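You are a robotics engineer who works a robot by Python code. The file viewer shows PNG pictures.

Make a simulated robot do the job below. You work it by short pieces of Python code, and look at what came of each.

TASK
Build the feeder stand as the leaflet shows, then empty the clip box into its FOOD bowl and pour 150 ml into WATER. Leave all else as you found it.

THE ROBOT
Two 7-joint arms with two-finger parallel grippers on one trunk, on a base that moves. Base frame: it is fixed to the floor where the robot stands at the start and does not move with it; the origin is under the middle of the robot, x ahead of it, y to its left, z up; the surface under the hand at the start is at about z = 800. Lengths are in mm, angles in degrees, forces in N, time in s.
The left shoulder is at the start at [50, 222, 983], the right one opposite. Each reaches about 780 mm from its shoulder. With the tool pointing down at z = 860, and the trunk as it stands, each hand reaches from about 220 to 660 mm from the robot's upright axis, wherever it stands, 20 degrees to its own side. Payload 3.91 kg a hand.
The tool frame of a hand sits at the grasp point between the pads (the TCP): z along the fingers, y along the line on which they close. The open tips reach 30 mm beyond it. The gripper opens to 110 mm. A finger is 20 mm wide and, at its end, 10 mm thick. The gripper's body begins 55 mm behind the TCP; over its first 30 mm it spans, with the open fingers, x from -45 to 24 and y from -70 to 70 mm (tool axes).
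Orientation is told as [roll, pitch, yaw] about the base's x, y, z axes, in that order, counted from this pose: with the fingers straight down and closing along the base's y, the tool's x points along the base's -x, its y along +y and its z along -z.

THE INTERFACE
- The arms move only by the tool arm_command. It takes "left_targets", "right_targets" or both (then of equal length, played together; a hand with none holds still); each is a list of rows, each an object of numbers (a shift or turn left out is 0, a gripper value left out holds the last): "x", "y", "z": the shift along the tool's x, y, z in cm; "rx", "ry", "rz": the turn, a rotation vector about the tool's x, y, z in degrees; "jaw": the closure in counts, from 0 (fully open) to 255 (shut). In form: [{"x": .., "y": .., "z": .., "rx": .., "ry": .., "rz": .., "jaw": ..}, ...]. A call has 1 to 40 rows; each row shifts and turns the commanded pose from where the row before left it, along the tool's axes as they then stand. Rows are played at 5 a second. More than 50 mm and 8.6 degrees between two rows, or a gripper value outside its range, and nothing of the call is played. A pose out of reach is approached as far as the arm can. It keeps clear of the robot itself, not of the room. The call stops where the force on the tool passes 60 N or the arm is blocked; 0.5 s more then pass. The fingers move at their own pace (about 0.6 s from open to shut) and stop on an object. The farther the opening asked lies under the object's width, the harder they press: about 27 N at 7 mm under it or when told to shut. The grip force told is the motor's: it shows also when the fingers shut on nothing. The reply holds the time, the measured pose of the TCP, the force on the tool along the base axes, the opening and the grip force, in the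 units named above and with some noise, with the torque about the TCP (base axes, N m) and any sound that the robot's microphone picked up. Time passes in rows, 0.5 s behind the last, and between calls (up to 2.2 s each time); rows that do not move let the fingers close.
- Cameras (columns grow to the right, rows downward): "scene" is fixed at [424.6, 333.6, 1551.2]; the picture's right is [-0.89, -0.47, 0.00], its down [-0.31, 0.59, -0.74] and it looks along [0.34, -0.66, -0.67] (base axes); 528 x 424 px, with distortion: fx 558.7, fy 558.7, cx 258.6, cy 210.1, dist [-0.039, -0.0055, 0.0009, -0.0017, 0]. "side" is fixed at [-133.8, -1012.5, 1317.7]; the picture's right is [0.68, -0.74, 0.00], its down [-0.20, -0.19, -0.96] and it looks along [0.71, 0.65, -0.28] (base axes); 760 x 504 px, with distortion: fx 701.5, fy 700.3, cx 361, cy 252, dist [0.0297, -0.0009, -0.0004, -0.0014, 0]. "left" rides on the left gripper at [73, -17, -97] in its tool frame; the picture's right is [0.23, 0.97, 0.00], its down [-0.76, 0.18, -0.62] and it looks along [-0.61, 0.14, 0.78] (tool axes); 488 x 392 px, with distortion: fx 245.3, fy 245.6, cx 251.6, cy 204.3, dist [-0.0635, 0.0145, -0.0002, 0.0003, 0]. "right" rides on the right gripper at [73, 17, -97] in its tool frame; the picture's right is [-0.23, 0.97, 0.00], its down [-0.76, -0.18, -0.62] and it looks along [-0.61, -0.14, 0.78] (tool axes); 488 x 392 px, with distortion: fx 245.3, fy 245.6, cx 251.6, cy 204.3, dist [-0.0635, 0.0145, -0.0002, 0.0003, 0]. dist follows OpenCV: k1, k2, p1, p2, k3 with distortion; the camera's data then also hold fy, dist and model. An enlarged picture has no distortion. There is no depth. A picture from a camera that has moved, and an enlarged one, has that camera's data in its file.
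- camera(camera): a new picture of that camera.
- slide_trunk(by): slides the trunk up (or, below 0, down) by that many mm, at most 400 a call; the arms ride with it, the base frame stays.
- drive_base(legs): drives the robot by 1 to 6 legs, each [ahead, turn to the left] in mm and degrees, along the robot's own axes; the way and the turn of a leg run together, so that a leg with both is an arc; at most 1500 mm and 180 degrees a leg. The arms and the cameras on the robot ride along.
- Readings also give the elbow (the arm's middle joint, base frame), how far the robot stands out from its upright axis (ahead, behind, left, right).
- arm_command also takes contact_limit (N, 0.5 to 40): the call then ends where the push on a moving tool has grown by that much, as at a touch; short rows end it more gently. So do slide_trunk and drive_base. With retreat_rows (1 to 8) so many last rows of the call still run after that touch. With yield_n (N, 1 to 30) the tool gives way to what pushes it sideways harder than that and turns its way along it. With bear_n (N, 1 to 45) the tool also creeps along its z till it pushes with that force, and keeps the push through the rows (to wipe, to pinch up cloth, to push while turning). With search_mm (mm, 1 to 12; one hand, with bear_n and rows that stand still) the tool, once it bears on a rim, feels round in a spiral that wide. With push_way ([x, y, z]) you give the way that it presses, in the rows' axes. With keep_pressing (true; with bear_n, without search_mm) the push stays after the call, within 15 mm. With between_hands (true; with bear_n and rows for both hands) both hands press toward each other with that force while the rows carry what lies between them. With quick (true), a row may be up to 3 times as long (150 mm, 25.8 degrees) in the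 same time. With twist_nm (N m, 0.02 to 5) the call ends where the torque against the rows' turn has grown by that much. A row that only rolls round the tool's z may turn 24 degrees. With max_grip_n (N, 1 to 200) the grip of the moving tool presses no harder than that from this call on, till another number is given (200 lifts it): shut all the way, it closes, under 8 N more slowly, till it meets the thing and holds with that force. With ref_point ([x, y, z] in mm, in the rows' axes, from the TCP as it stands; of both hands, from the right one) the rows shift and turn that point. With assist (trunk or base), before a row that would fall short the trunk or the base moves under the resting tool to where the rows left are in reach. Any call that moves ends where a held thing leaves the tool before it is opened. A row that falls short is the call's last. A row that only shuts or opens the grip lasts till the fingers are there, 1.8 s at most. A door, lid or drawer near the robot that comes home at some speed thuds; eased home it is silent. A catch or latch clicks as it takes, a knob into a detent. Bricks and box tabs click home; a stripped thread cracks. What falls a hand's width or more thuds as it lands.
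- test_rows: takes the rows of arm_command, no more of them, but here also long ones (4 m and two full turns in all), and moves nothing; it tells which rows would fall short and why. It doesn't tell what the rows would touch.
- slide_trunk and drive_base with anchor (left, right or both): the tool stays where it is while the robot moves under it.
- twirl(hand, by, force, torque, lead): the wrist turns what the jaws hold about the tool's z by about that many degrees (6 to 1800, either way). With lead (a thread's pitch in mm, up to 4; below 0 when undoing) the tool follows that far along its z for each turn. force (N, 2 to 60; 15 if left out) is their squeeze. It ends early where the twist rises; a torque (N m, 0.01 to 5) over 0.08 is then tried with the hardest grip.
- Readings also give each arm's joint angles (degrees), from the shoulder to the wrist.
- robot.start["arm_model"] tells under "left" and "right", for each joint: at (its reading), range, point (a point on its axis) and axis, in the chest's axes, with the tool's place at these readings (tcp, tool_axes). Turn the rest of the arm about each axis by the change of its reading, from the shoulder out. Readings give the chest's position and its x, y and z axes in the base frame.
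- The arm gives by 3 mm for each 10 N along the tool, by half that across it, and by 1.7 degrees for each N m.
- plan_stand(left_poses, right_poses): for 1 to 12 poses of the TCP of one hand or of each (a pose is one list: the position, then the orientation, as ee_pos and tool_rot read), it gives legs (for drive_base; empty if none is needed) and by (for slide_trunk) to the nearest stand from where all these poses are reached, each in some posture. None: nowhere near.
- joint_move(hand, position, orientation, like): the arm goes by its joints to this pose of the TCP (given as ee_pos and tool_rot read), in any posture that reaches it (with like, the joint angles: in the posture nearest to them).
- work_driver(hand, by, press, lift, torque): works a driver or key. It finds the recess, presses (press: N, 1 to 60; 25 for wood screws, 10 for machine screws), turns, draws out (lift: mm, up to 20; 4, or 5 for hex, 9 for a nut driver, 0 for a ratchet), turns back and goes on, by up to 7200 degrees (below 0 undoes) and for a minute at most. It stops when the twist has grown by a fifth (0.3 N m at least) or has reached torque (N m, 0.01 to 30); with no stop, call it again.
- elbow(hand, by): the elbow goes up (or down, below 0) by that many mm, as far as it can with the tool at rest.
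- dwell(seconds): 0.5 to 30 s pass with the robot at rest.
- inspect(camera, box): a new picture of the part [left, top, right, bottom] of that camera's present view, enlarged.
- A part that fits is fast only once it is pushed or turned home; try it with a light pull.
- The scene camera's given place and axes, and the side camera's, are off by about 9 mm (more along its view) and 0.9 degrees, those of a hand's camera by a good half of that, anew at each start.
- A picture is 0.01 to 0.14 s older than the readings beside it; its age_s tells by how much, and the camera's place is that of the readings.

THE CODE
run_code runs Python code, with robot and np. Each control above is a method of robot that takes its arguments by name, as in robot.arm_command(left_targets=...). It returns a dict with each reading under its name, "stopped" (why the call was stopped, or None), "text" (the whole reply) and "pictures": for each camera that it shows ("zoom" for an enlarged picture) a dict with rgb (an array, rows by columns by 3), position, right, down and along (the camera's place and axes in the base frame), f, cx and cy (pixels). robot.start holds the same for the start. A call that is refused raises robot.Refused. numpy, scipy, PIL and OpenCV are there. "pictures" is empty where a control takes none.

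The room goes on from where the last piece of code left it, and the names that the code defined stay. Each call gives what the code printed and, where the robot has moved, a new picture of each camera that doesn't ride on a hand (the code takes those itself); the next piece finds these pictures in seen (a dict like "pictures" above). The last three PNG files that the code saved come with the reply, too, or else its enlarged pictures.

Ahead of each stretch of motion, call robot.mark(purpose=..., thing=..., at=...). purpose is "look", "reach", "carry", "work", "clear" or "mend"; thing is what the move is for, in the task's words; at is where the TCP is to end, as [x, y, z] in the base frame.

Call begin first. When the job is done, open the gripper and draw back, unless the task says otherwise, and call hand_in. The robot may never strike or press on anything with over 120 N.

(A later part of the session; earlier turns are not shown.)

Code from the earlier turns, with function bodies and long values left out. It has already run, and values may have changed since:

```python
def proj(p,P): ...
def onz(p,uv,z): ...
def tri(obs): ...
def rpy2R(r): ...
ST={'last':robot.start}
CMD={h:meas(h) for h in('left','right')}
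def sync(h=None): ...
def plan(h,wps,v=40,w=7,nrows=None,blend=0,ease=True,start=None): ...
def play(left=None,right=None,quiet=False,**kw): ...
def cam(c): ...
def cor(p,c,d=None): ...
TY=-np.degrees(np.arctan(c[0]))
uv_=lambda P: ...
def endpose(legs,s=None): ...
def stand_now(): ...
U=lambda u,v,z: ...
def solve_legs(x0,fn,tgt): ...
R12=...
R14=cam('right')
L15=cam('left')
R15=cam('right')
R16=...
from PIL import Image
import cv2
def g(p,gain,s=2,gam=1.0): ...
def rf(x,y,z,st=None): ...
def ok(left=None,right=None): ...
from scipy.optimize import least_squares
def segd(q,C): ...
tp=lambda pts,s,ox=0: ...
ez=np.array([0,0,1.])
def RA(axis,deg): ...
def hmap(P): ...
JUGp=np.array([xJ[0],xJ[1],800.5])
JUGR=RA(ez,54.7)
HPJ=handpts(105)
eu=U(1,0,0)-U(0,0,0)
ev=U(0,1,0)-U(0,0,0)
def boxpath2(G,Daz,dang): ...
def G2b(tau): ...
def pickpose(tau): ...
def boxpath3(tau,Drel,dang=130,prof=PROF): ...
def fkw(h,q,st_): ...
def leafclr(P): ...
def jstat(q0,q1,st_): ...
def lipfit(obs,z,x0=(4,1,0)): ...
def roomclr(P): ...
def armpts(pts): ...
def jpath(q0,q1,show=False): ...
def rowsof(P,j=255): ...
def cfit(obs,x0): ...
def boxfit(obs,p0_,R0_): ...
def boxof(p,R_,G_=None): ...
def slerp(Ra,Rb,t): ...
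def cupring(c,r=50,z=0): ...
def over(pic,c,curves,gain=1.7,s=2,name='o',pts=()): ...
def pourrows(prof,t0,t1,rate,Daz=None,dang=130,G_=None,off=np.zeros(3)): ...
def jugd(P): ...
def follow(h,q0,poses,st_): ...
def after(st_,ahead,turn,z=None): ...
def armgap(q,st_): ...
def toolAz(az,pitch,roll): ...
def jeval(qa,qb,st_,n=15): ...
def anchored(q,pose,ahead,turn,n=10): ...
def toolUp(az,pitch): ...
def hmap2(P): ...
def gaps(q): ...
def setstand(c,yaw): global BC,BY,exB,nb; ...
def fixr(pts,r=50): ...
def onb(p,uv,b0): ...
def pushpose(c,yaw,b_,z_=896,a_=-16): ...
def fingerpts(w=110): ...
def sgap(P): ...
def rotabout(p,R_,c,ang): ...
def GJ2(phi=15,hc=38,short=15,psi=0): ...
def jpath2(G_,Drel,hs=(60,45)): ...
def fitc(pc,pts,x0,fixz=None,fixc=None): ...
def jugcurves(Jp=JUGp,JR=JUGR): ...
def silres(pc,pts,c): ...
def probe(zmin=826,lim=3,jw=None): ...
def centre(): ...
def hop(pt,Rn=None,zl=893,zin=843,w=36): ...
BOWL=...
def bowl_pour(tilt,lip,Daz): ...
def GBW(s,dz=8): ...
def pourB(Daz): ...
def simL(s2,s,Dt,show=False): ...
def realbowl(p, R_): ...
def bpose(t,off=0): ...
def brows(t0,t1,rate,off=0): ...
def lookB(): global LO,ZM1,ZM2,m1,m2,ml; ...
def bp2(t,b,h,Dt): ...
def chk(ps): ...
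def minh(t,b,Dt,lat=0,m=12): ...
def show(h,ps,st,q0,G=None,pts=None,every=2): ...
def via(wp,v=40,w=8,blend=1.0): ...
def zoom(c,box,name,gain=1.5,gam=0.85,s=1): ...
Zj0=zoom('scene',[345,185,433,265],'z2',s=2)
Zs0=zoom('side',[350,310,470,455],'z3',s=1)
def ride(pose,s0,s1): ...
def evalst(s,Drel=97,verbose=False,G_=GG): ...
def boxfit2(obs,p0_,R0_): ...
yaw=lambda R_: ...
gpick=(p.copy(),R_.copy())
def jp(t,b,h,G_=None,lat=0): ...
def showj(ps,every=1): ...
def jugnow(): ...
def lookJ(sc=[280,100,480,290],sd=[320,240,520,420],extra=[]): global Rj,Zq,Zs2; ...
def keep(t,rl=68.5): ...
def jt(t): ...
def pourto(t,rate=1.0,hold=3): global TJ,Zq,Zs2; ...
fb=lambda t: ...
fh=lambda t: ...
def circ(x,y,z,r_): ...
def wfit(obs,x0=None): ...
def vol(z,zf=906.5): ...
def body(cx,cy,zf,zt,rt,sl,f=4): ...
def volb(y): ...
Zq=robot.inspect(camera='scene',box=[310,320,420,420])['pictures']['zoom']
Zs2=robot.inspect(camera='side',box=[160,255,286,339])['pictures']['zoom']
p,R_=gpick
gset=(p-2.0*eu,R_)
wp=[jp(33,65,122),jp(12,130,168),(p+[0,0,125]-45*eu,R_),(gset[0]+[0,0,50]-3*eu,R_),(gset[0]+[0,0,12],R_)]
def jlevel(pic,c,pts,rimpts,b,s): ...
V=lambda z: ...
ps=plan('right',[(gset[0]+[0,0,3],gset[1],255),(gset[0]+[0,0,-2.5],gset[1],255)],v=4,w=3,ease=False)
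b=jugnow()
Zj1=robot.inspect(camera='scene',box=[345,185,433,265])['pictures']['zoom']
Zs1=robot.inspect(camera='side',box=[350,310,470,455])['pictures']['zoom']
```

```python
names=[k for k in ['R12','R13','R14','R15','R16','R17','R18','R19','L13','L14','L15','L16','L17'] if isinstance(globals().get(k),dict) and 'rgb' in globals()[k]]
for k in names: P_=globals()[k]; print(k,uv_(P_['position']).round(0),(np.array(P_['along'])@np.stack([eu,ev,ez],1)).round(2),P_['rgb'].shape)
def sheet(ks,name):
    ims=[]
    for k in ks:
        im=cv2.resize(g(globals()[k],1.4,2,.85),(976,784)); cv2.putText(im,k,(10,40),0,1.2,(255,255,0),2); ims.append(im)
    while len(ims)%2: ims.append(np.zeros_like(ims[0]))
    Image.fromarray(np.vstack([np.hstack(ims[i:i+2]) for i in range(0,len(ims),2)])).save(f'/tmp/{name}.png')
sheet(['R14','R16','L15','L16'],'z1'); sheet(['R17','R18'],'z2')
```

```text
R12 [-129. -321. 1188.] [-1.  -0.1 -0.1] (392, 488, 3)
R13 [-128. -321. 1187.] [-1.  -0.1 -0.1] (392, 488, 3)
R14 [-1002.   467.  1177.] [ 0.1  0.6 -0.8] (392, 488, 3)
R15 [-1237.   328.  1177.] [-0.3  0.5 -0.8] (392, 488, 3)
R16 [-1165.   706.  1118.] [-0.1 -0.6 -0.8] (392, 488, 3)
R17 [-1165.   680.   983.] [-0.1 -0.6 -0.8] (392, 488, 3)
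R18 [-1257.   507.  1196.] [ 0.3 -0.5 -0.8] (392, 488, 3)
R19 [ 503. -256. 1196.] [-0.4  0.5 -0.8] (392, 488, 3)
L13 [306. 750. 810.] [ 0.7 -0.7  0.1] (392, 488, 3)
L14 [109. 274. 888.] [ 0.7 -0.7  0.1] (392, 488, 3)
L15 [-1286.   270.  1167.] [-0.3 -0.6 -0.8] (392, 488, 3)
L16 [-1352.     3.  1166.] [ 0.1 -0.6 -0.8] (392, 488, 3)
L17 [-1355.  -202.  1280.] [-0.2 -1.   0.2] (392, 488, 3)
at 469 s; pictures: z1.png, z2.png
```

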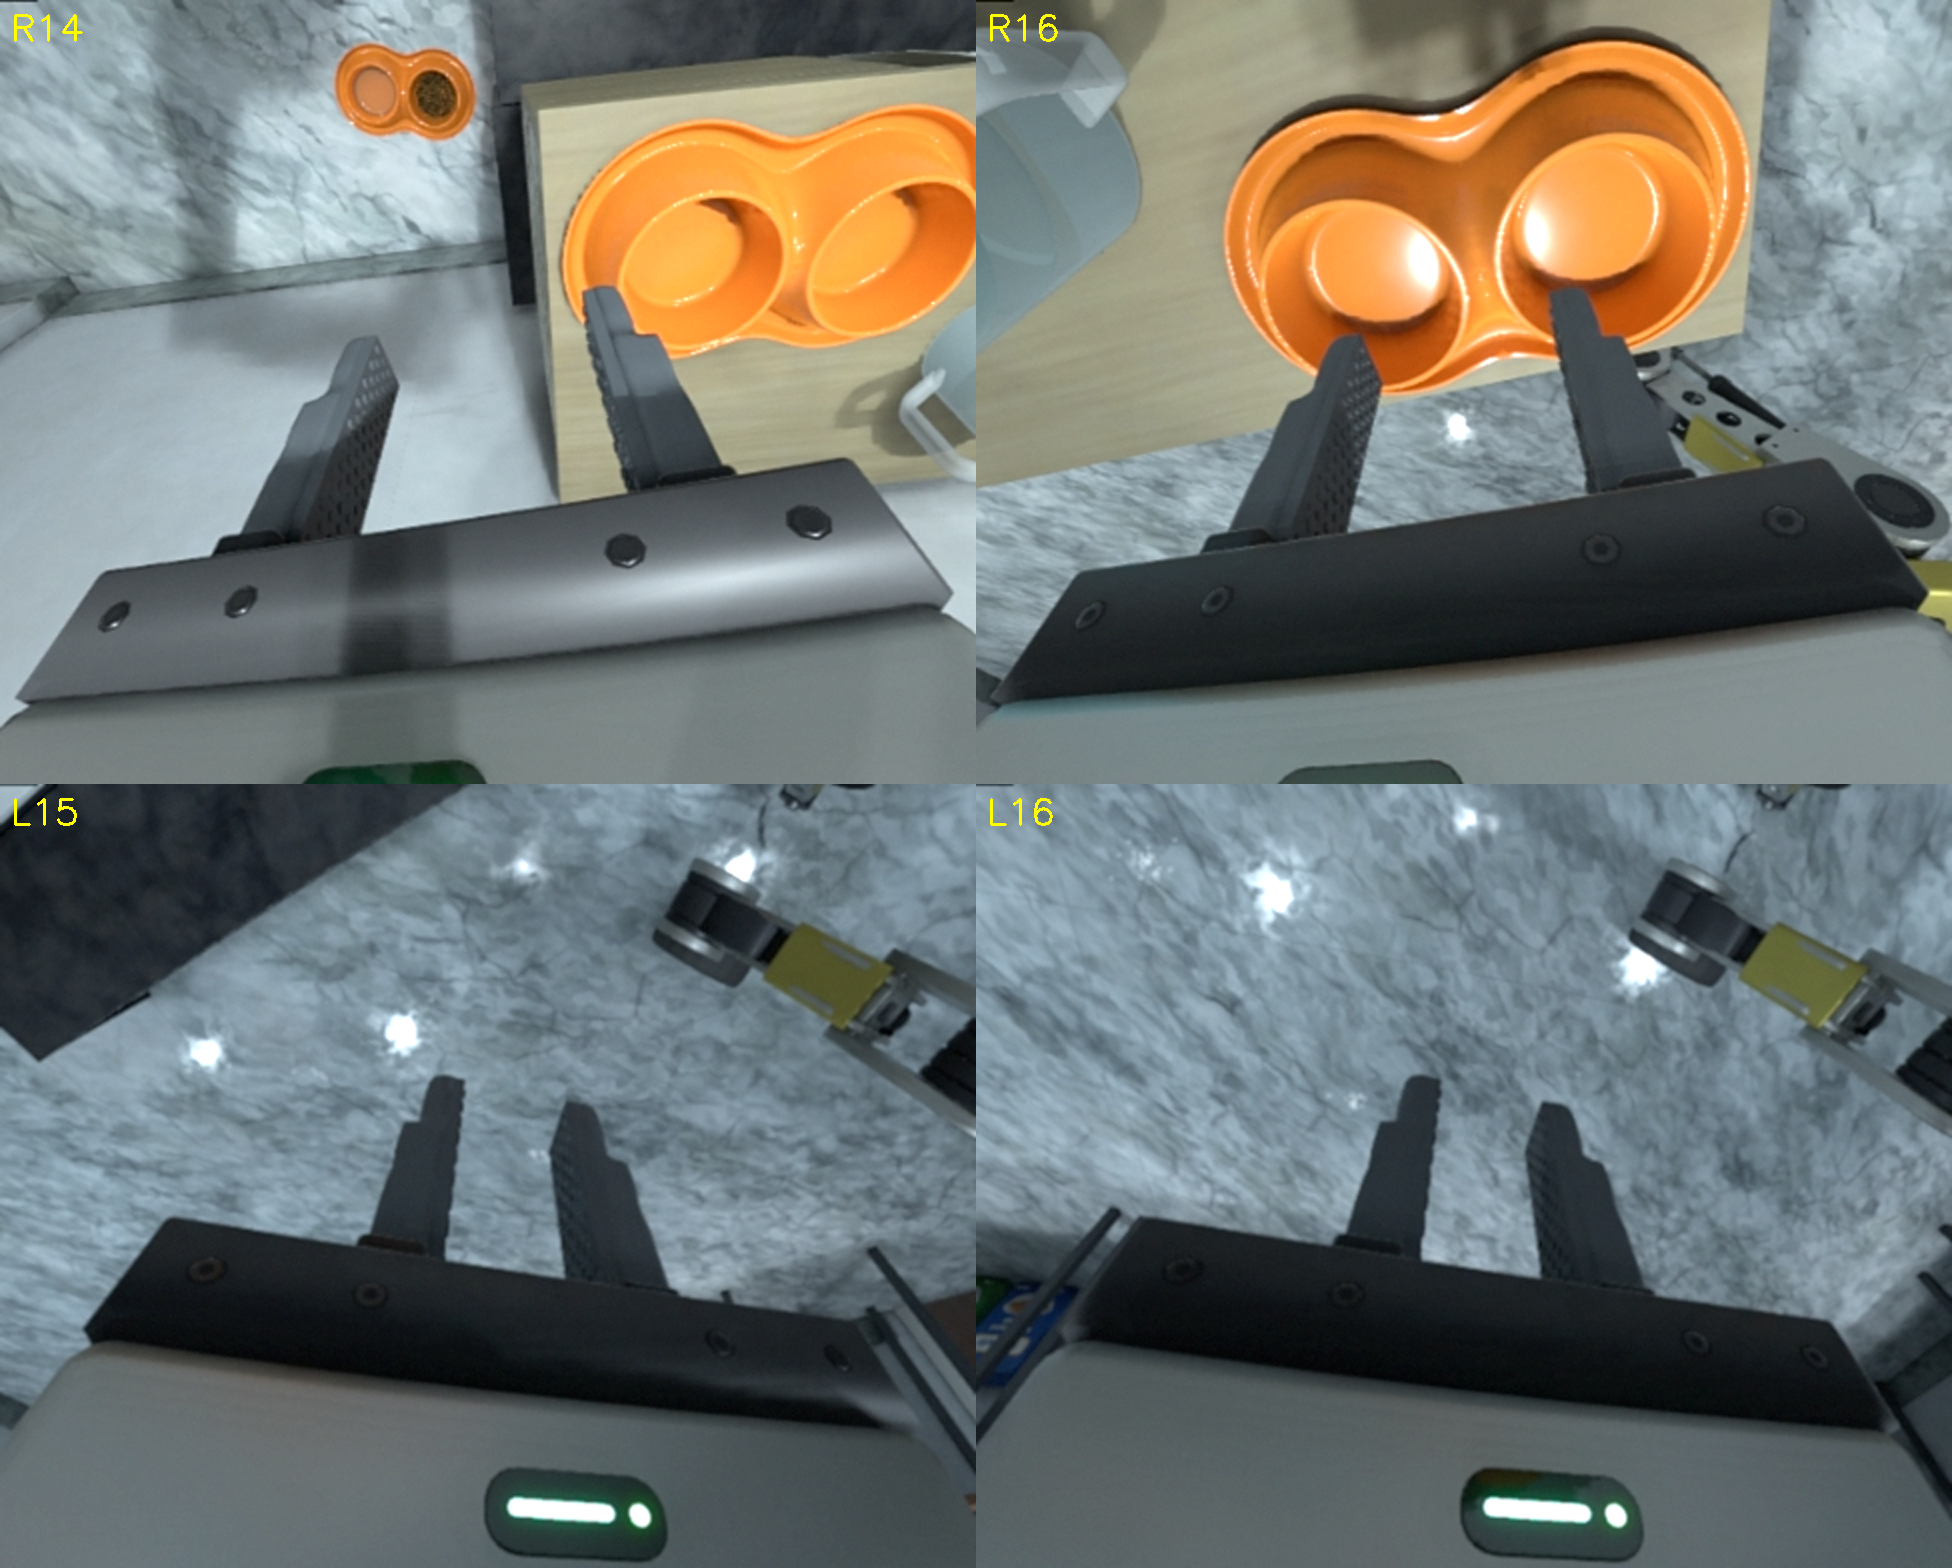

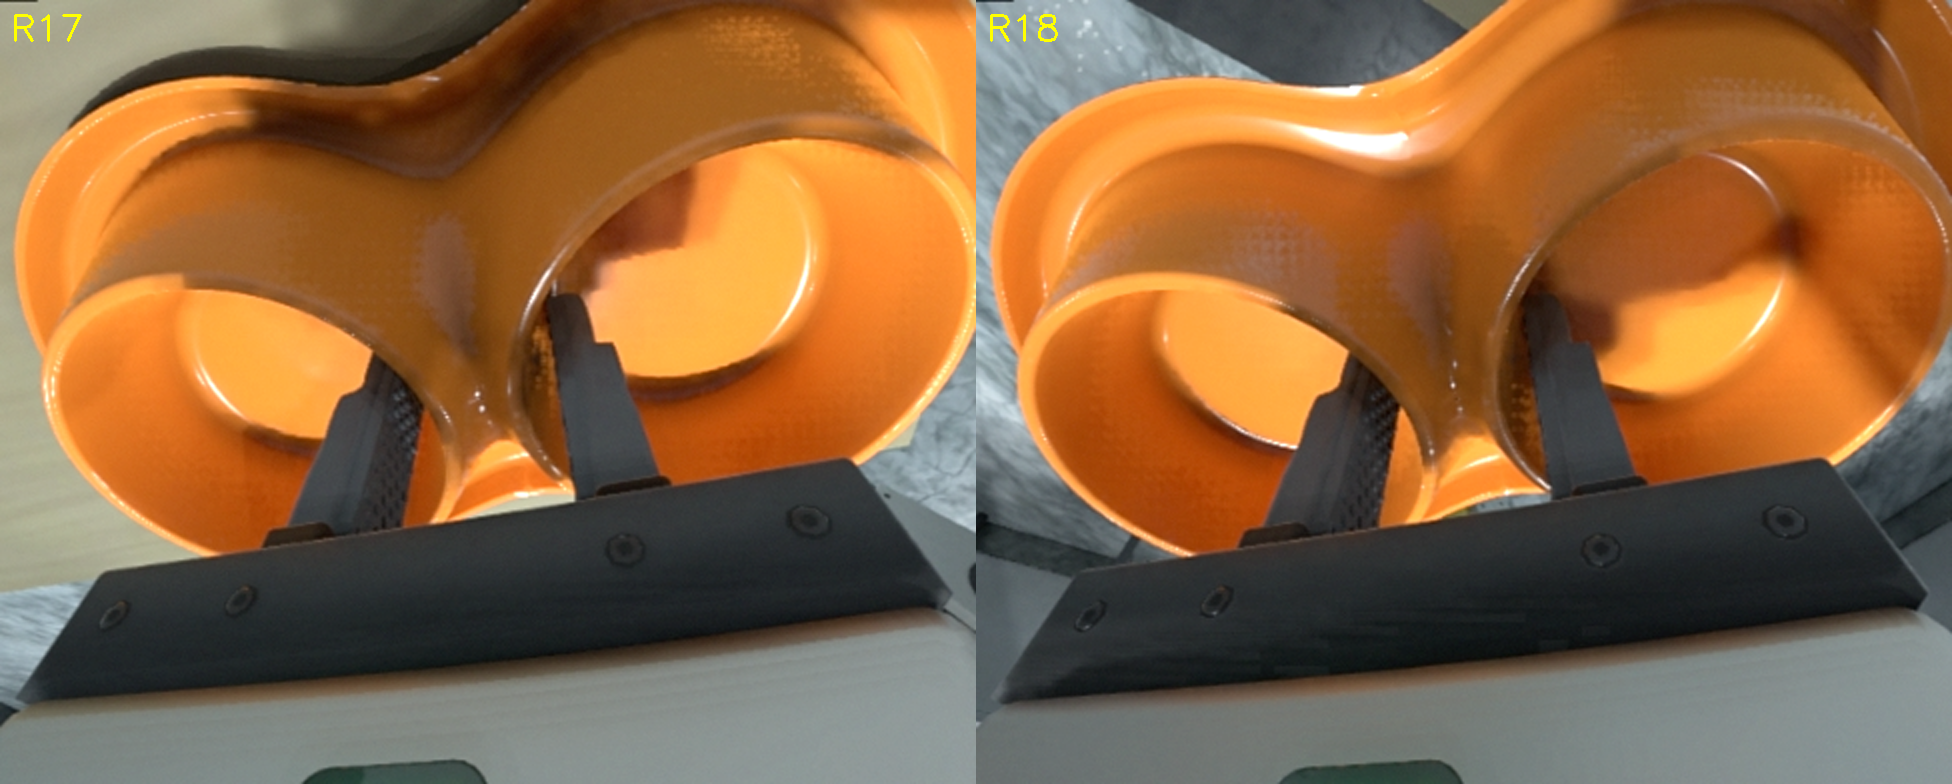

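```python
p16=cor(R16,'right'); p14=cor(R14,'right'); zt=836.5
print('R16 edges',[uv_(a)[:2].round(0).tolist() for a in onz(p16,tp([[1743,330],[1770,5],[1400,398],[980,483]],2,976),zt)])
print('R16 jug base',[uv_(a)[:2].round(0).tolist() for a in onz(p16,tp([[1141,180],[1120,235],[1125,120]],2,976),zt)],'handle',[uv_(a)[:2].round(0).tolist() for a in onz(p16,tp([[1125,70]],2,976),zt+60)])
print('R16 bowl ends',[uv_(a)[:2].round(0).tolist() for a in onz(p16,tp([[1225,230],[1750,170]],2,976),zt+12)])
print('R14 edges',[uv_(a)[:2].round(0).tolist() for a in onz(p14,tp([[540,110],[970,70],[560,495],[970,480]],2),zt)])
print('floor bowl',[uv_(a)[:2].round(0).tolist() for a in onz(p14,tp([[335,88],[475,95],[400,48],[400,135]],2),15)],'wall',[uv_(a)[:2].round(0).tolist() for a in onz(p14,tp([[80,295],[490,243]],2),0)])
OB=np.array([-917,962.6,886.]); print(uv_(OB))
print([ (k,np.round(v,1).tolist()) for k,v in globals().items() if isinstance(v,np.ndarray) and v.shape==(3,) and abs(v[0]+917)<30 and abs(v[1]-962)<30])
print(ST['last']['stands out'], BOWL.min(0),BOWL.max(0))
im=np.hstack([cv2.resize(g(globals()[k],1.4,2,.85),(976,784)) for k in ('R12','L17')]); Image.fromarray(im).save('/tmp/z1.png')
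```

```text
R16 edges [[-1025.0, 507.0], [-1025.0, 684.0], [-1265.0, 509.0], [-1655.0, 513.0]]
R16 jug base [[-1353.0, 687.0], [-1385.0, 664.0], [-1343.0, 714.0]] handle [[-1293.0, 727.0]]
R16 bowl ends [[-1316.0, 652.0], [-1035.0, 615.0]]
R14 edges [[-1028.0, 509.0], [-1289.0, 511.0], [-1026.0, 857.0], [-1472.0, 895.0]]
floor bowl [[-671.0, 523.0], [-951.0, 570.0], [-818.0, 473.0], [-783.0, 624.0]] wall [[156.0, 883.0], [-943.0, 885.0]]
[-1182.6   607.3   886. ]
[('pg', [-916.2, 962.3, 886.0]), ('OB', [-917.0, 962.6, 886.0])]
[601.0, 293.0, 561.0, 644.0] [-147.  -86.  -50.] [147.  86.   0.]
at 469 s; pictures: z1.png
```

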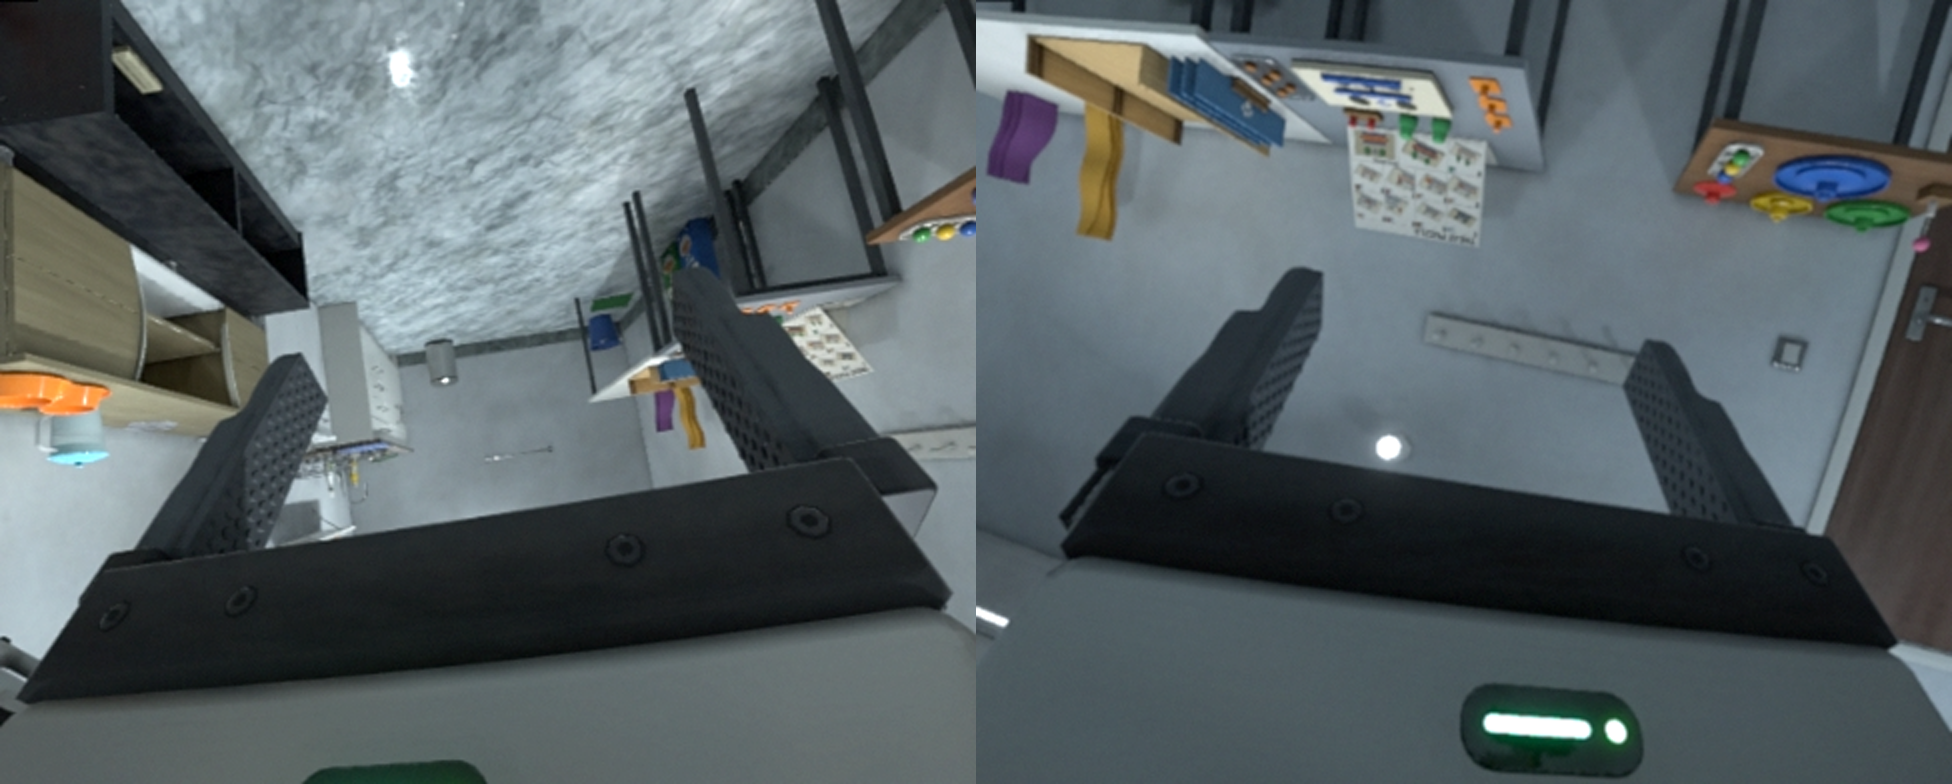

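```python
sync(); st=stand_now(); qr=np.array(ST['last']['right_joint angles']); p,R_=CMD['right']
zh=R_[:,2]*[1,1,0]; zh/=np.linalg.norm(zh)
Rend=RA(R_[:,1],-55)@R_; 
if Rend[2,2]>-0.6: Rend=RA(R_[:,1],55)@R_
pend=rf(430,-345,1075); print(uv_(pend),Rend[:,2])
wp=[(p-25*zh,R_,0),(p-85*zh+[0,0,20],R_,0),(p-125*zh+[0,0,85],R_,0),(pend,Rend,0)]
psr=[(p+[0,0,-0.5],R_,0)]+plan('right',wp,v=30,w=7,blend=0.8)
fo=follow('right',qr,[a[:2] for a in psr],st)
for i,(a,(q,ap)) in enumerate(zip(psr,fo)):
    P=a[0]+HPJ@a[1].T
    if i%2==0 or i==len(psr)-1: print(i,uv_(a[0]).round(0),q.round(0),'jug',round(jugd(P)),'low',round((P[:,2]-hmap(P)).min()),roomclr(armpts(ap)))
ok(right=psr)
ql=np.array(ST['last']['left_joint angles']); rgL=np.array(robot.start['arm_model']['left']['range'])
ROB=rpy2R([0,0,-109.9])
for (u,v,hd) in ((-1000,40,100),(-1000,40,90),(-950,50,100),(-930,50,110),(-900,40,105)):
    b=U(u,v,0); s=[b[0],b[1],hd+TY,st[3]]; p0=ride(CMD['left'],st,s)
    ps=plan('left',[(OB+[0,0,110],ROB),(OB,ROB)],start=p0,ease=False); fo=follow('left',ql,[a[:2] for a in ps],s); Q=np.array([f[0] for f in fo])
    print(u,v,hd,Q[-1].round(0),np.minimum(Q-rgL[:,0],rgL[:,1]-Q).min(0).round(0),'start',uv_(p0[0]).round(0))
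```

```text
[ 410.7 -192.6 1075. ] [ 0.3 -0.1 -0.9]
0 [ 669. -233.  842.] [  74.   55. -114.   68.   10.  -71.  -54.] jug -2 low 13 [415, 999, 999, 43, 439]
2 [ 625. -228.  849.] [  75.   57. -114.   80.   10.  -81.  -53.] jug 7 low 20 [459, 999, 999, 51, 442]
4 [ 576. -223.  877.] [  78.   60. -114.   94.   10.  -92.  -55.] jug 40 low 48 [491, 999, 999, 78, 445]
6 [ 545. -220.  925.] [  83.   62. -112.  104.   12. -100.  -59.] jug 65 low 96 [489, 999, 999, 127, 450]
8 [ 512. -213.  963.] [  90.   66. -105.  113.   28. -102.  -67.] jug 95 low 140 [489, 999, 999, 206, 465]
10 [ 478. -206. 1000.] [  96.   66.  -97.  115.   47. -105.  -72.] jug 135 low 172 [489, 999, 999, 265, 497]
12 [ 445. -200. 1037.] [ 100.   65.  -90.  113.   65. -109.  -75.] jug 180 low 206 [490, 999, 999, 265, 505]
14 [ 416. -194. 1069.] [ 103.   63.  -84.  108.   80. -112.  -75.] jug 222 low 238 [491, 999, 999, 265, 512]
15 [ 411. -193. 1075.] [ 104.   62.  -83.  107.   82. -113.  -75.] jug 229 low 243 [491, 999, 999, 265, 513]
every row is in reach
-1000 40 100 [  88.    6. -101.   42.  -83.   81.   25.] [ 56.  29.  46.  39.  81.  13. 126.] start [-1408.   359.  1074.]
-1000 40 90 [  90.   26. -102.   62.  -84.   79.   35.] [ 56.  49.  45.  40.  80.  13. 127.] start [-1346.   425.  1074.]
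-950 50 100 [  89.   14. -101.   49.  -83.   81.   24.] [ 56.  37.  46.  40.  81.  13. 128.] start [-1358.   369.  1074.]
-930 50 110 [ 84. -22. -99. -10. -82.  85.  -8.] [ 56.   1.  48. -12.  82.  13. 127.] start [-1387.   293.  1074.]
-900 40 105 [  87.    2. -100.   23.  -82.   83.    6.] [ 56.  25.  47.  21.  82.  13. 129.] start [-1334.   322.  1074.]
at 469 s; pictures: scene, side
```

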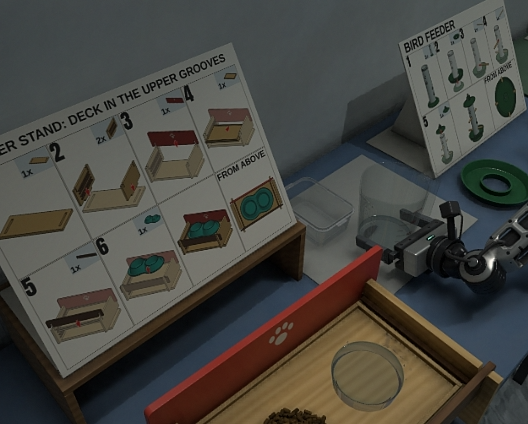

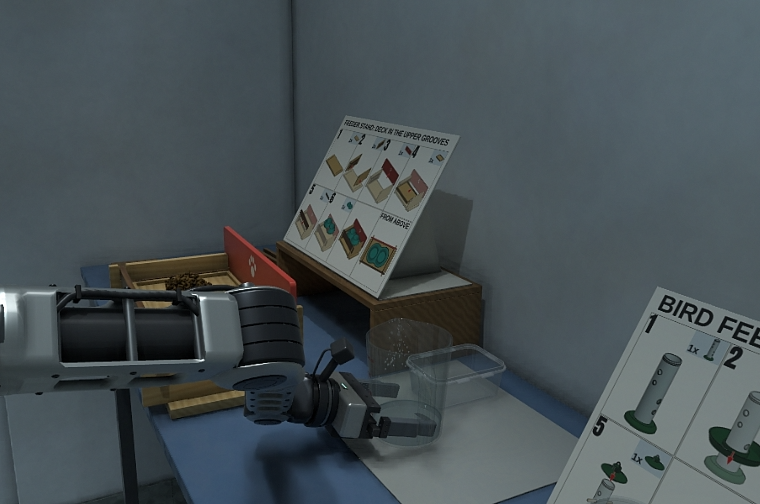

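```python
pend=U(462,-208,1068)
wp=[(p-28*zh,R_,0),(p-85*zh+[0,0,18],R_,0),(p-122*zh+[0,0,80],R_,0),(pend,Rend,0)]
psr=plan('right',wp,v=30,w=7,blend=0.8)
psr=[(p-6*zh,R_,0)]+psr
fo=follow('right',qr,[a[:2] for a in psr],st); print(fo[-1][0].round(0),[round(np.linalg.norm(a[0]-p)) for a in psr[:5]])
if ok(right=psr):
    robot.mark(purpose='clear',thing='water jug',at=[float(x) for x in pend])
    r=play(right=[(p,R_,0),(p,R_,0)],quiet=True); print(r['right_grip_width'],r['right_gripper_force'],r['right_force'])
    if r['right_grip_width']>109 and r['right_gripper_force']<5:
        r=play(right=psr)
        Zj2=robot.inspect(camera='scene',box=[345,185,433,265])['pictures']['zoom']; Zs3=robot.inspect(camera='side',box=[350,310,470,455])['pictures']['zoom']
        Image.fromarray(np.hstack([g(Zj0,1.6,2,.85)[:,100:900],g(Zj2,1.6,2,.85)[:,100:900]])).save('/tmp/z1.png')
        Image.fromarray(np.hstack([g(Zs0,1.7,2,.85)[:,400:1120],g(Zs3,1.7,2,.85)[:,400:1120]])).save('/tmp/z2.png')
        Rk=cam('right'); Image.fromarray(g(Rk,1.6,2,.85)).save('/tmp/z3.png')
```

```text
[ 105.   66.  -86.  101.   79. -108.  -85.] [6, 16, 45, 73, 98]
every row is in reach
110.1 0.0 [0.0, -0.8, 0.5]
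t 472.8 stopped: None base [-224.1, -324.8, 39.4] chest z 1128.9
  right [369.4, -348.0, 1068.4] [0.4, 19.8, 154.9] F [-0.8, -0.7, -0.2] T [-0.03, 0.0, -0.01] w 110.1 0.1 
     q [103.0, 65.8, -84.0, 100.8, 78.3, -109.6, -85.3] elb [228.8, -579.0, 1165.3]
   right joints allow a turn about the tool's z of : [250.0, -80.0]
   stops so far : 2, the hardest at 70 N
at 473 s; pictures: scene, side, z1.png, z2.png, z3.png
```

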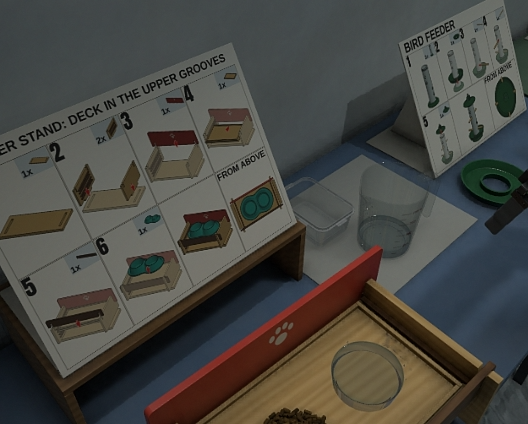

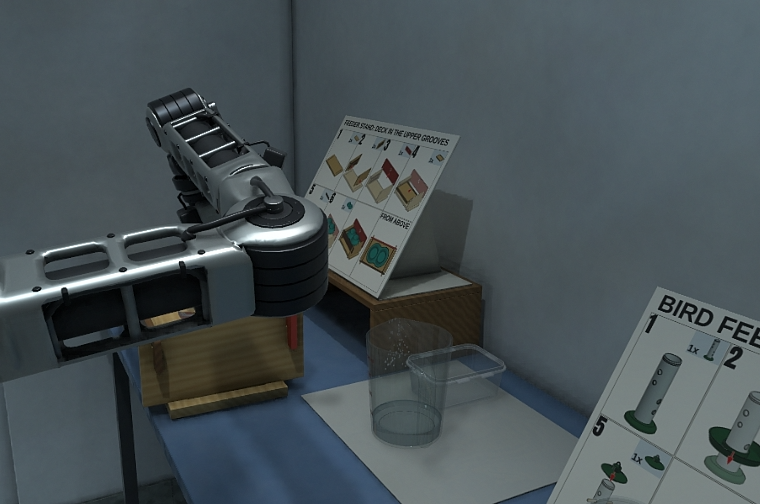

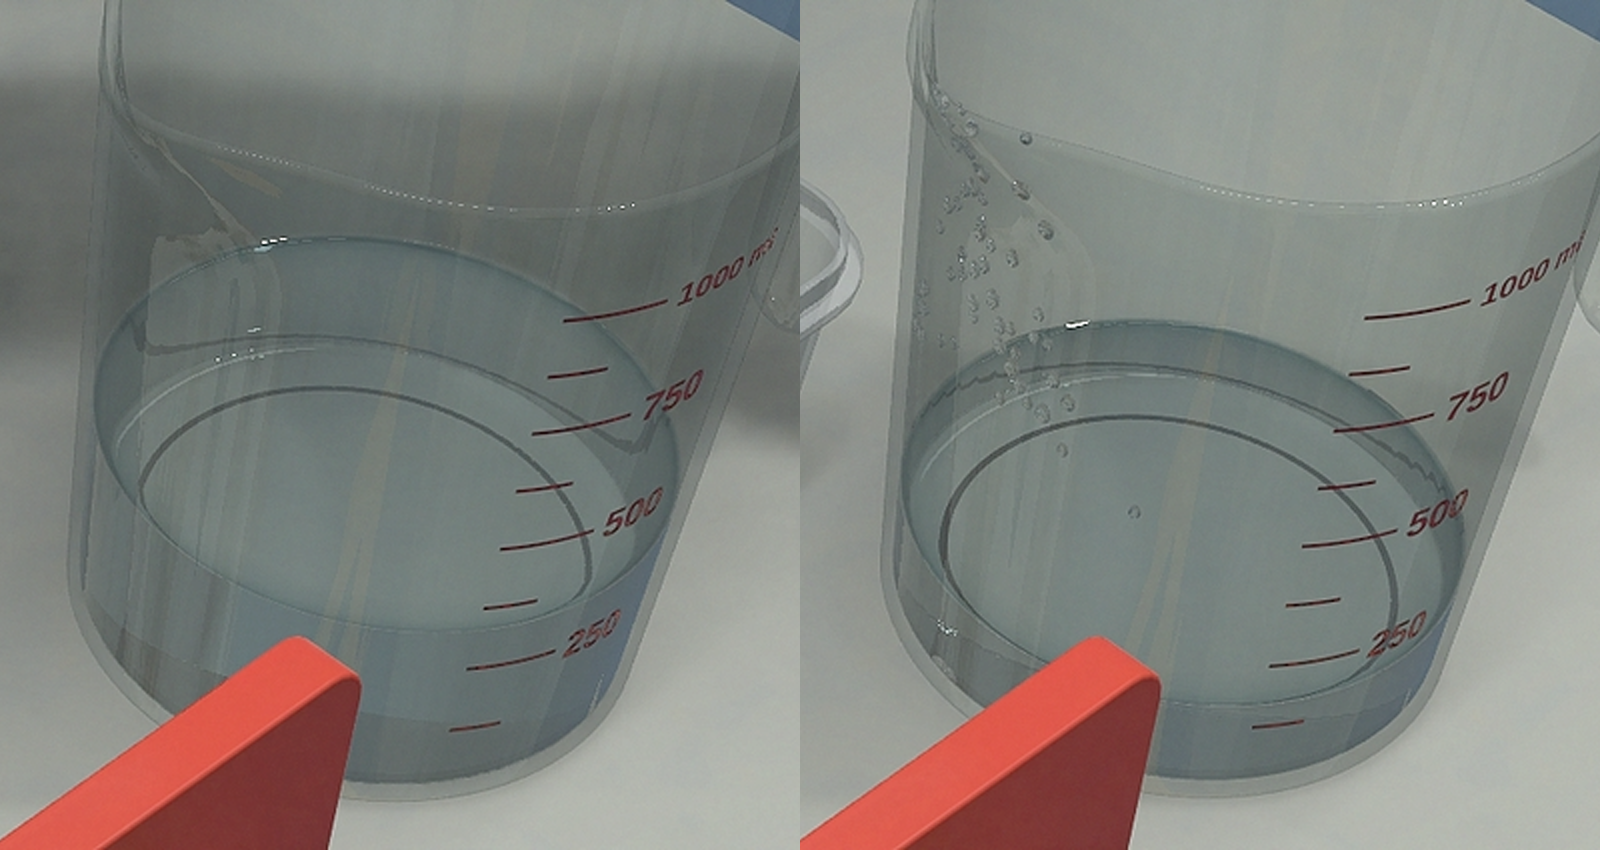

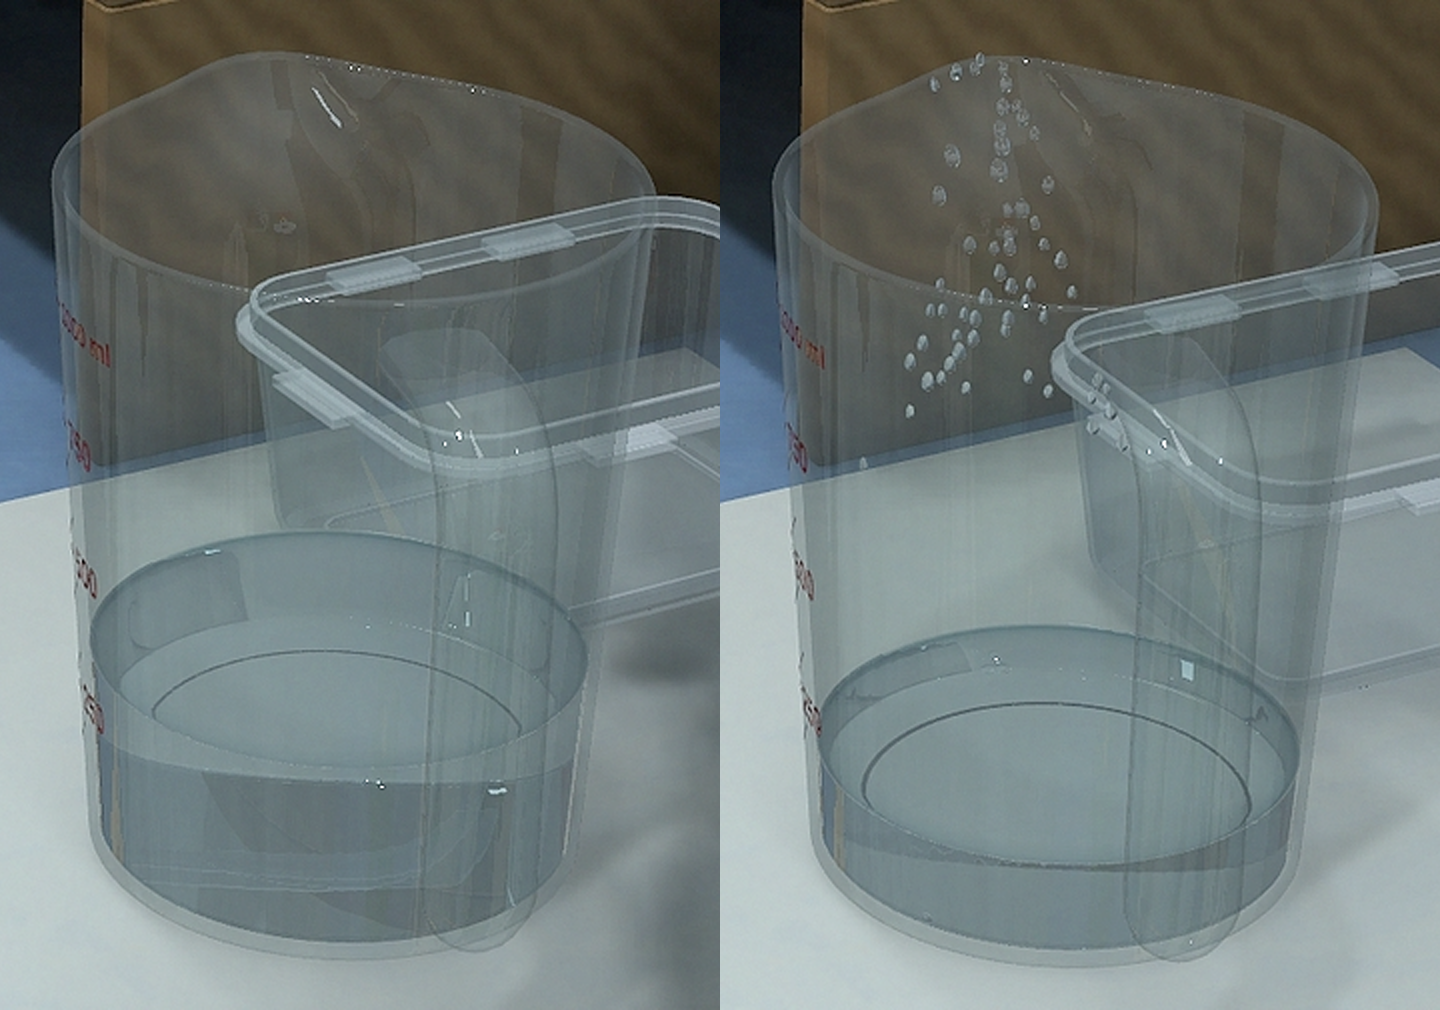

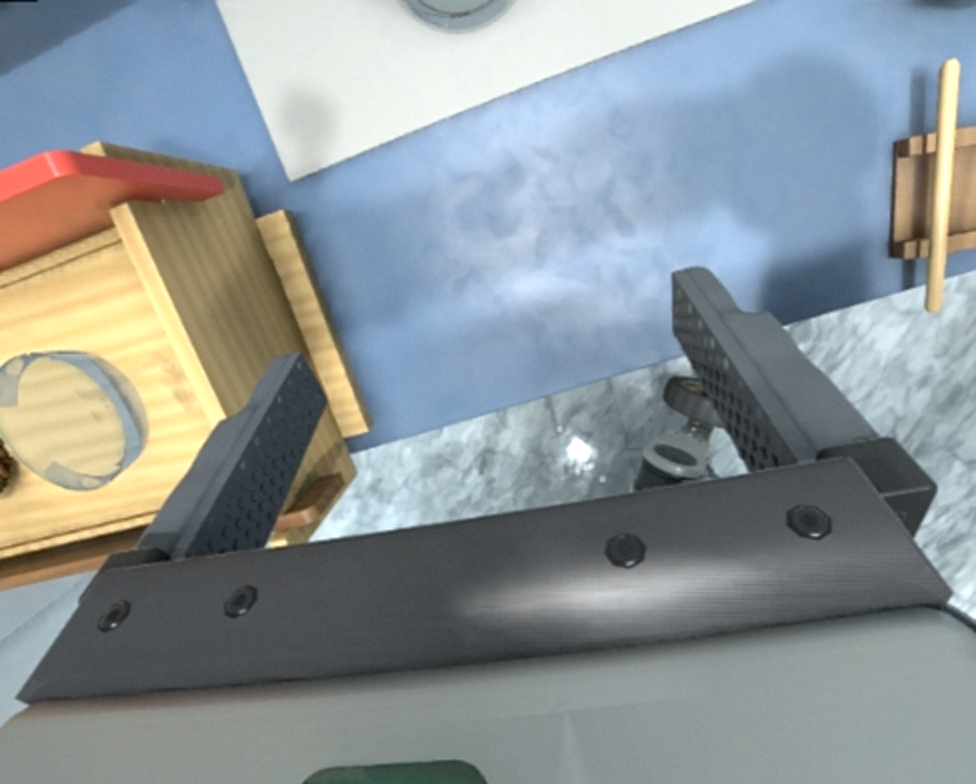

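```python
sync(); st=stand_now()
b=U(-905,65,0); tgt=[b[0],b[1],81+TY]
legs=solve_legs([105,650,-83],lambda x:[[200,x[0]],[x[1],0],[200,x[2]]],tgt); print(legs,endpose(legs),tgt)
s=list(st); qr=np.array(ST['last']['right_joint angles']); ql=np.array(ST['last']['left_joint angles'])
for a,t in legs:
    for k in range(4):
        s=after(s,a/4,t/4); pr=ride(CMD['right'],st,s); pl=ride(CMD['left'],st,s); P=pr[0]+HPJ@pr[1].T
        print(uv_([s[0],s[1],0])[:2].round(0),round(s[2]-TY),'R',uv_(pr[0]).round(0),round((P[:,2]-hmap(P)).min()),roomclr(armpts(fkw('right',qr,s)[2])),'L',uv_(pl[0]).round(0))
ps=plan('left',[(OB+[0,0,70],ROB),(OB,ROB)],start=pl,ease=False); Q=np.array([f[0] for f in follow('left',ql,[a[:2] for a in ps],s)]); print(Q[-1].round(0),np.minimum(Q-rgL[:,0],rgL[:,1]-Q).min(0).round(0))
```

```text
[[200.0, 109.0], [645.6, 0.0], [200.0, -86.6]] [-832.9  359.5   61.8] [np.float64(-833.2398313223482), np.float64(359.11193728126693), np.float64(61.792906777366525)]
[ -92. -331.] 86 R [ 337.   82. 1068.] 114 [488, 495, 999, 263, 999] L [-409.   76. 1074.]
[-100. -282.] 113 R [  92.  281. 1068.] 236 [621, 544, 999, 263, 999] L [-569.  -66. 1074.]
[-129. -243.] 140 R [-217.  346. 1068.] 236 [857, 781, 999, 263, 999] L [-645. -265. 1074.]
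[-174. -221.] 168 R [-521.  262. 1068.] 236 [1060, 964, 999, 263, 999] L [-622. -477. 1074.]
[-332. -186.] 168 R [-679.  297. 1068.] 236 [1217, 999, 999, 263, 999] L [-780. -442. 1074.]
[-489. -152.] 168 R [-837.  332. 1068.] 236 [1375, 999, 999, 263, 999] L [-938. -408. 1074.]
[-647. -117.] 168 R [-994.  366. 1068.] 236 [1533, 999, 999, 263, 999] L [-1095.  -373.  1074.]
[-805.  -82.] 168 R [-1152.   401.  1068.] 236 [1690, 999, 999, 263, 999] L [-1253.  -338.  1074.]
[-850.  -63.] 146 R [-995.  515. 1068.] 236 [1627, 999, 999, 263, 999] L [-1361.  -135.  1074.]
[-885.  -28.] 124 R [-807.  562. 1068.] 236 [1484, 999, 999, 263, 999] L [-1387.    94.  1074.]
[-905.   18.] 103 R [-614.  537. 1068.] 236 [1367, 999, 999, 263, 999] L [-1327.   316.  1074.]
[-907.   68.] 81 R [-445.  443. 1068.] 236 [1293, 999, 999, 263, 999] L [-1189.   500.  1074.]
[  93.   57. -105.   84.  -87.   78.   34.] [ 57.  78.  42.  40.  77.  14. 130.]
at 473 s; pictures: none, as the robot has not moved
```

```python
p12=cor(R12,'right')
print('legs',[uv_(a)[:2].round(0).tolist() for a in onz(p12,tp([[690,92],[637,193],[627,203],[577,298],[826,80],[733,182]],2),0)])
print('bags',[uv_(a)[:2].round(0).tolist() for a in onz(p12,tp([[663,250],[690,220]],2),0)])
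print('sideboard foot',[uv_(a)[:2].round(0).tolist() for a in onz(p12,tp([[112,2],[302,232]],2),0)])
p15=cor(L15,'left'); print('sideboard foot',[uv_(a)[:2].round(0).tolist() for a in onz(p15,tp([[460,786-784],[150,993-784]],2),0)])
```

```text
legs [[-1603.0, -1244.0], [-2240.0, -1250.0], [-2323.0, -1225.0], [-3638.0, -1223.0], [-1604.0, -1768.0], [-2241.0, -1739.0]]
bags [[-2956.0, -1646.0], [-2591.0, -1667.0]]
sideboard foot [[-1081.0, 349.0], [-2185.0, 308.0]]
sideboard foot [[-1341.0, 341.0], [-2186.0, 328.0]]
at 473 s; pictures: none, as the robot has not moved
```

```python
pk=cor(Rk,'right')
for z in (40,100):
    W_=onz(pk,tp([[675,460],[690,395]],2),z); print(z,((W_-[st[0],st[1],0])@RA(ez,st[2])).round(0))
print('dark foot right end',[uv_(a)[:2].round(0).tolist() for a in onz(p14,tp([[493,5],[497,100],[507,240]],2),0)])
for z in (0,150,300,400): print(z,[uv_(a)[:2].round(0).tolist() for a in onz(p15,tp([[460,2],[150,209],[40,274]],2),z)])
Zw=robot.inspect(camera='right',box=[290,160,410,260])['pictures']['zoom']; Image.fromarray(g(Zw,1.6,2,.85)).save('/tmp/z1.png')
Image.fromarray(g(R15,1.5,2,.8)).save('/tmp/z2.png')
```

```text
40 [[ -33.   -5.   40.]
 [ -10. -177.   40.]]
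100 [[  -8.  -27.  100.]
 [  13. -190.  100.]]
dark foot right end [[-1006.0, 426.0], [-995.0, 585.0], [-985.0, 882.0]]
0 [[-1341.0, 341.0], [-2186.0, 328.0], [-2589.0, 346.0]]
150 [[-1334.0, 332.0], [-2072.0, 321.0], [-2423.0, 337.0]]
300 [[-1327.0, 323.0], [-1957.0, 314.0], [-2257.0, 327.0]]
400 [[-1323.0, 318.0], [-1881.0, 309.0], [-2147.0, 321.0]]
at 473 s; pictures: z1.png, z2.png
```

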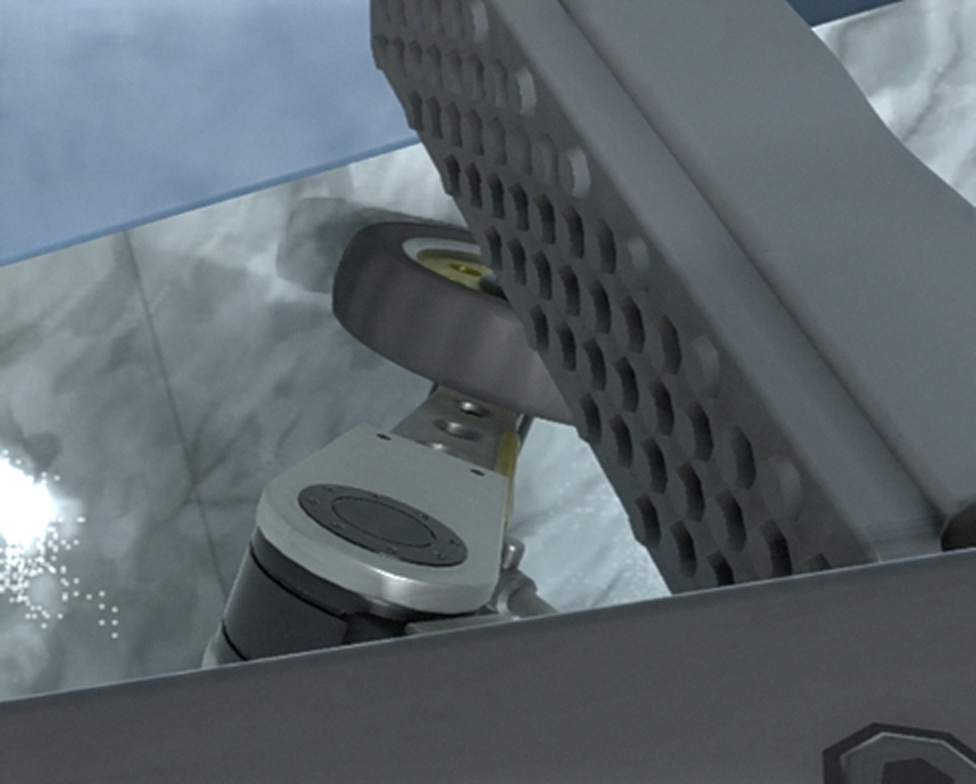

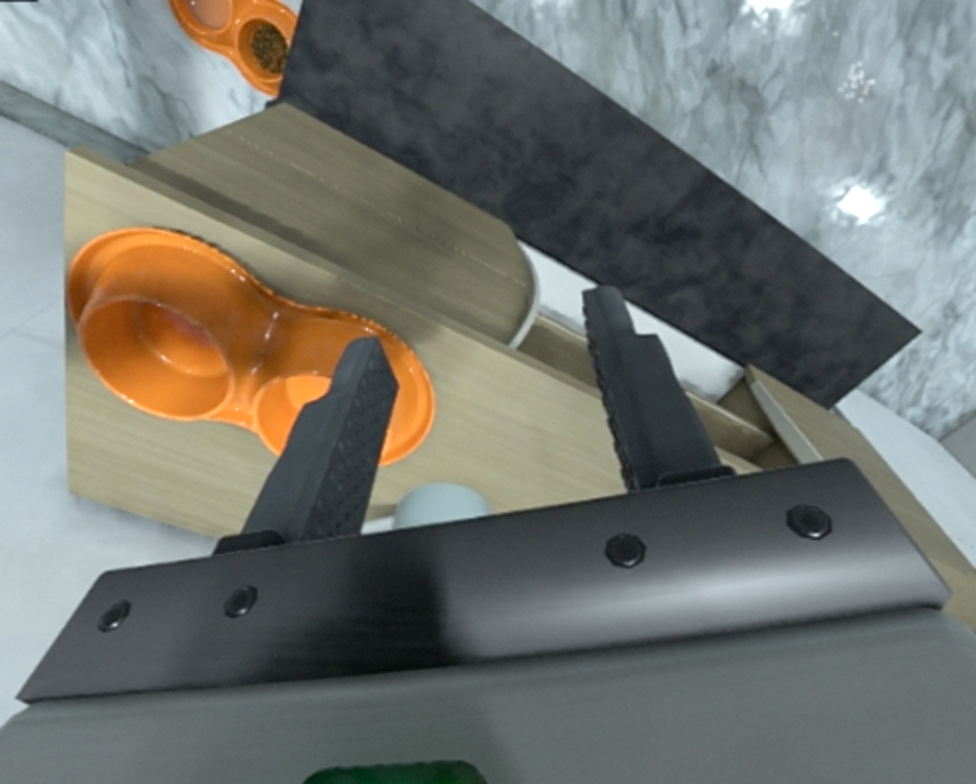

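```python
pr15=cor(R15,'right')
X,e=tri([(pr15,tp([[280,102]],2)),(p14,tp([[522,84]],2))]); print('wood foot corner',uv_(X).round(0),e)
for z in (250,300,350,400): print(z,'R15',[uv_(a)[:2].round(0).tolist() for a in onz(pr15,tp([[280,102],[303,2],[472,2],[920,330]],2),z)],'R14',[uv_(a)[:2].round(0).tolist() for a in onz(p14,tp([[493,5],[497,100]],2),z)])
def boxd(P,u0,u1,v0,v1): return np.hypot(np.maximum(np.maximum(u0-P[:,0],P[:,0]-u1),0),np.maximum(np.maximum(v0-P[:,1],P[:,1]-v1),0)).min()
LOW=np.array([[x,y] for x in (-120,0,110,170) for y in (-215,215)]); KNEE=np.array([[245,y] for y in (-210,0,210)])
def room(s):
    f=lambda A:np.array([uv_(rf(x,y,0,s))[:2] for x,y in A])
    return [int(boxd(f(LOW),-2200,-995,320,880)),int(boxd(f(KNEE),-2200,-995,320,880)),int(boxd(f(LOW[[0,1,2,3,4,5]]),-955,-665,470,630))]
for (u,v,hd) in ((-905,65,81),(-850,20,75),(-820,20,70),(-800,40,70),(-800,40,80),(-780,80,75),(-780,60,85),(-900,-10,80)):
    b=U(u,v,0); s=[b[0],b[1],hd+TY,st[3]]; p0=ride(CMD['left'],st,s)
    ps=plan('left',[(OB+[0,0,70],ROB),(OB,ROB)],start=p0,ease=False); Q=np.array([f[0] for f in follow('left',ql,[a[:2] for a in ps],s)])
    print(u,v,hd,room(s),Q[-1].round(0),np.minimum(Q-rgL[:,0],rgL[:,1]-Q).min(0).round(0),'start',uv_(p0[0]).round(0))
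```

```text
wood foot corner [-1032.   525.   454.] [0.4, 0.4]
250 R15 [[-974.0, 582.0], [-970.0, 435.0], [-1192.0, 315.0], [-2325.0, 318.0]] R14 [[-1006.0, 434.0], [-997.0, 560.0]]
300 R15 [[-989.0, 568.0], [-985.0, 429.0], [-1194.0, 315.0], [-2266.0, 319.0]] R14 [[-1006.0, 436.0], [-997.0, 555.0]]
350 R15 [[-1003.0, 554.0], [-999.0, 423.0], [-1197.0, 316.0], [-2208.0, 319.0]] R14 [[-1006.0, 438.0], [-998.0, 550.0]]
400 R15 [[-1017.0, 541.0], [-1014.0, 417.0], [-1199.0, 317.0], [-2149.0, 320.0]] R14 [[-1006.0, 440.0], [-998.0, 545.0]]
Traceback (most recent call last):
  File "code301", line 10, in <module>
    b=U(u,v,0); s=[b[0],b[1],hd+TY,st[3]]; p0=ride(CMD['left'],st,s)
  File "code20", line 45, in <lambda>
    U=lambda u,v,z:W_([u,v,z])
                   ~~^^^^^^^^^
TypeError: 'numpy.ndarray' object is not callable
at 473 s; pictures: none, as the robot has not moved
```

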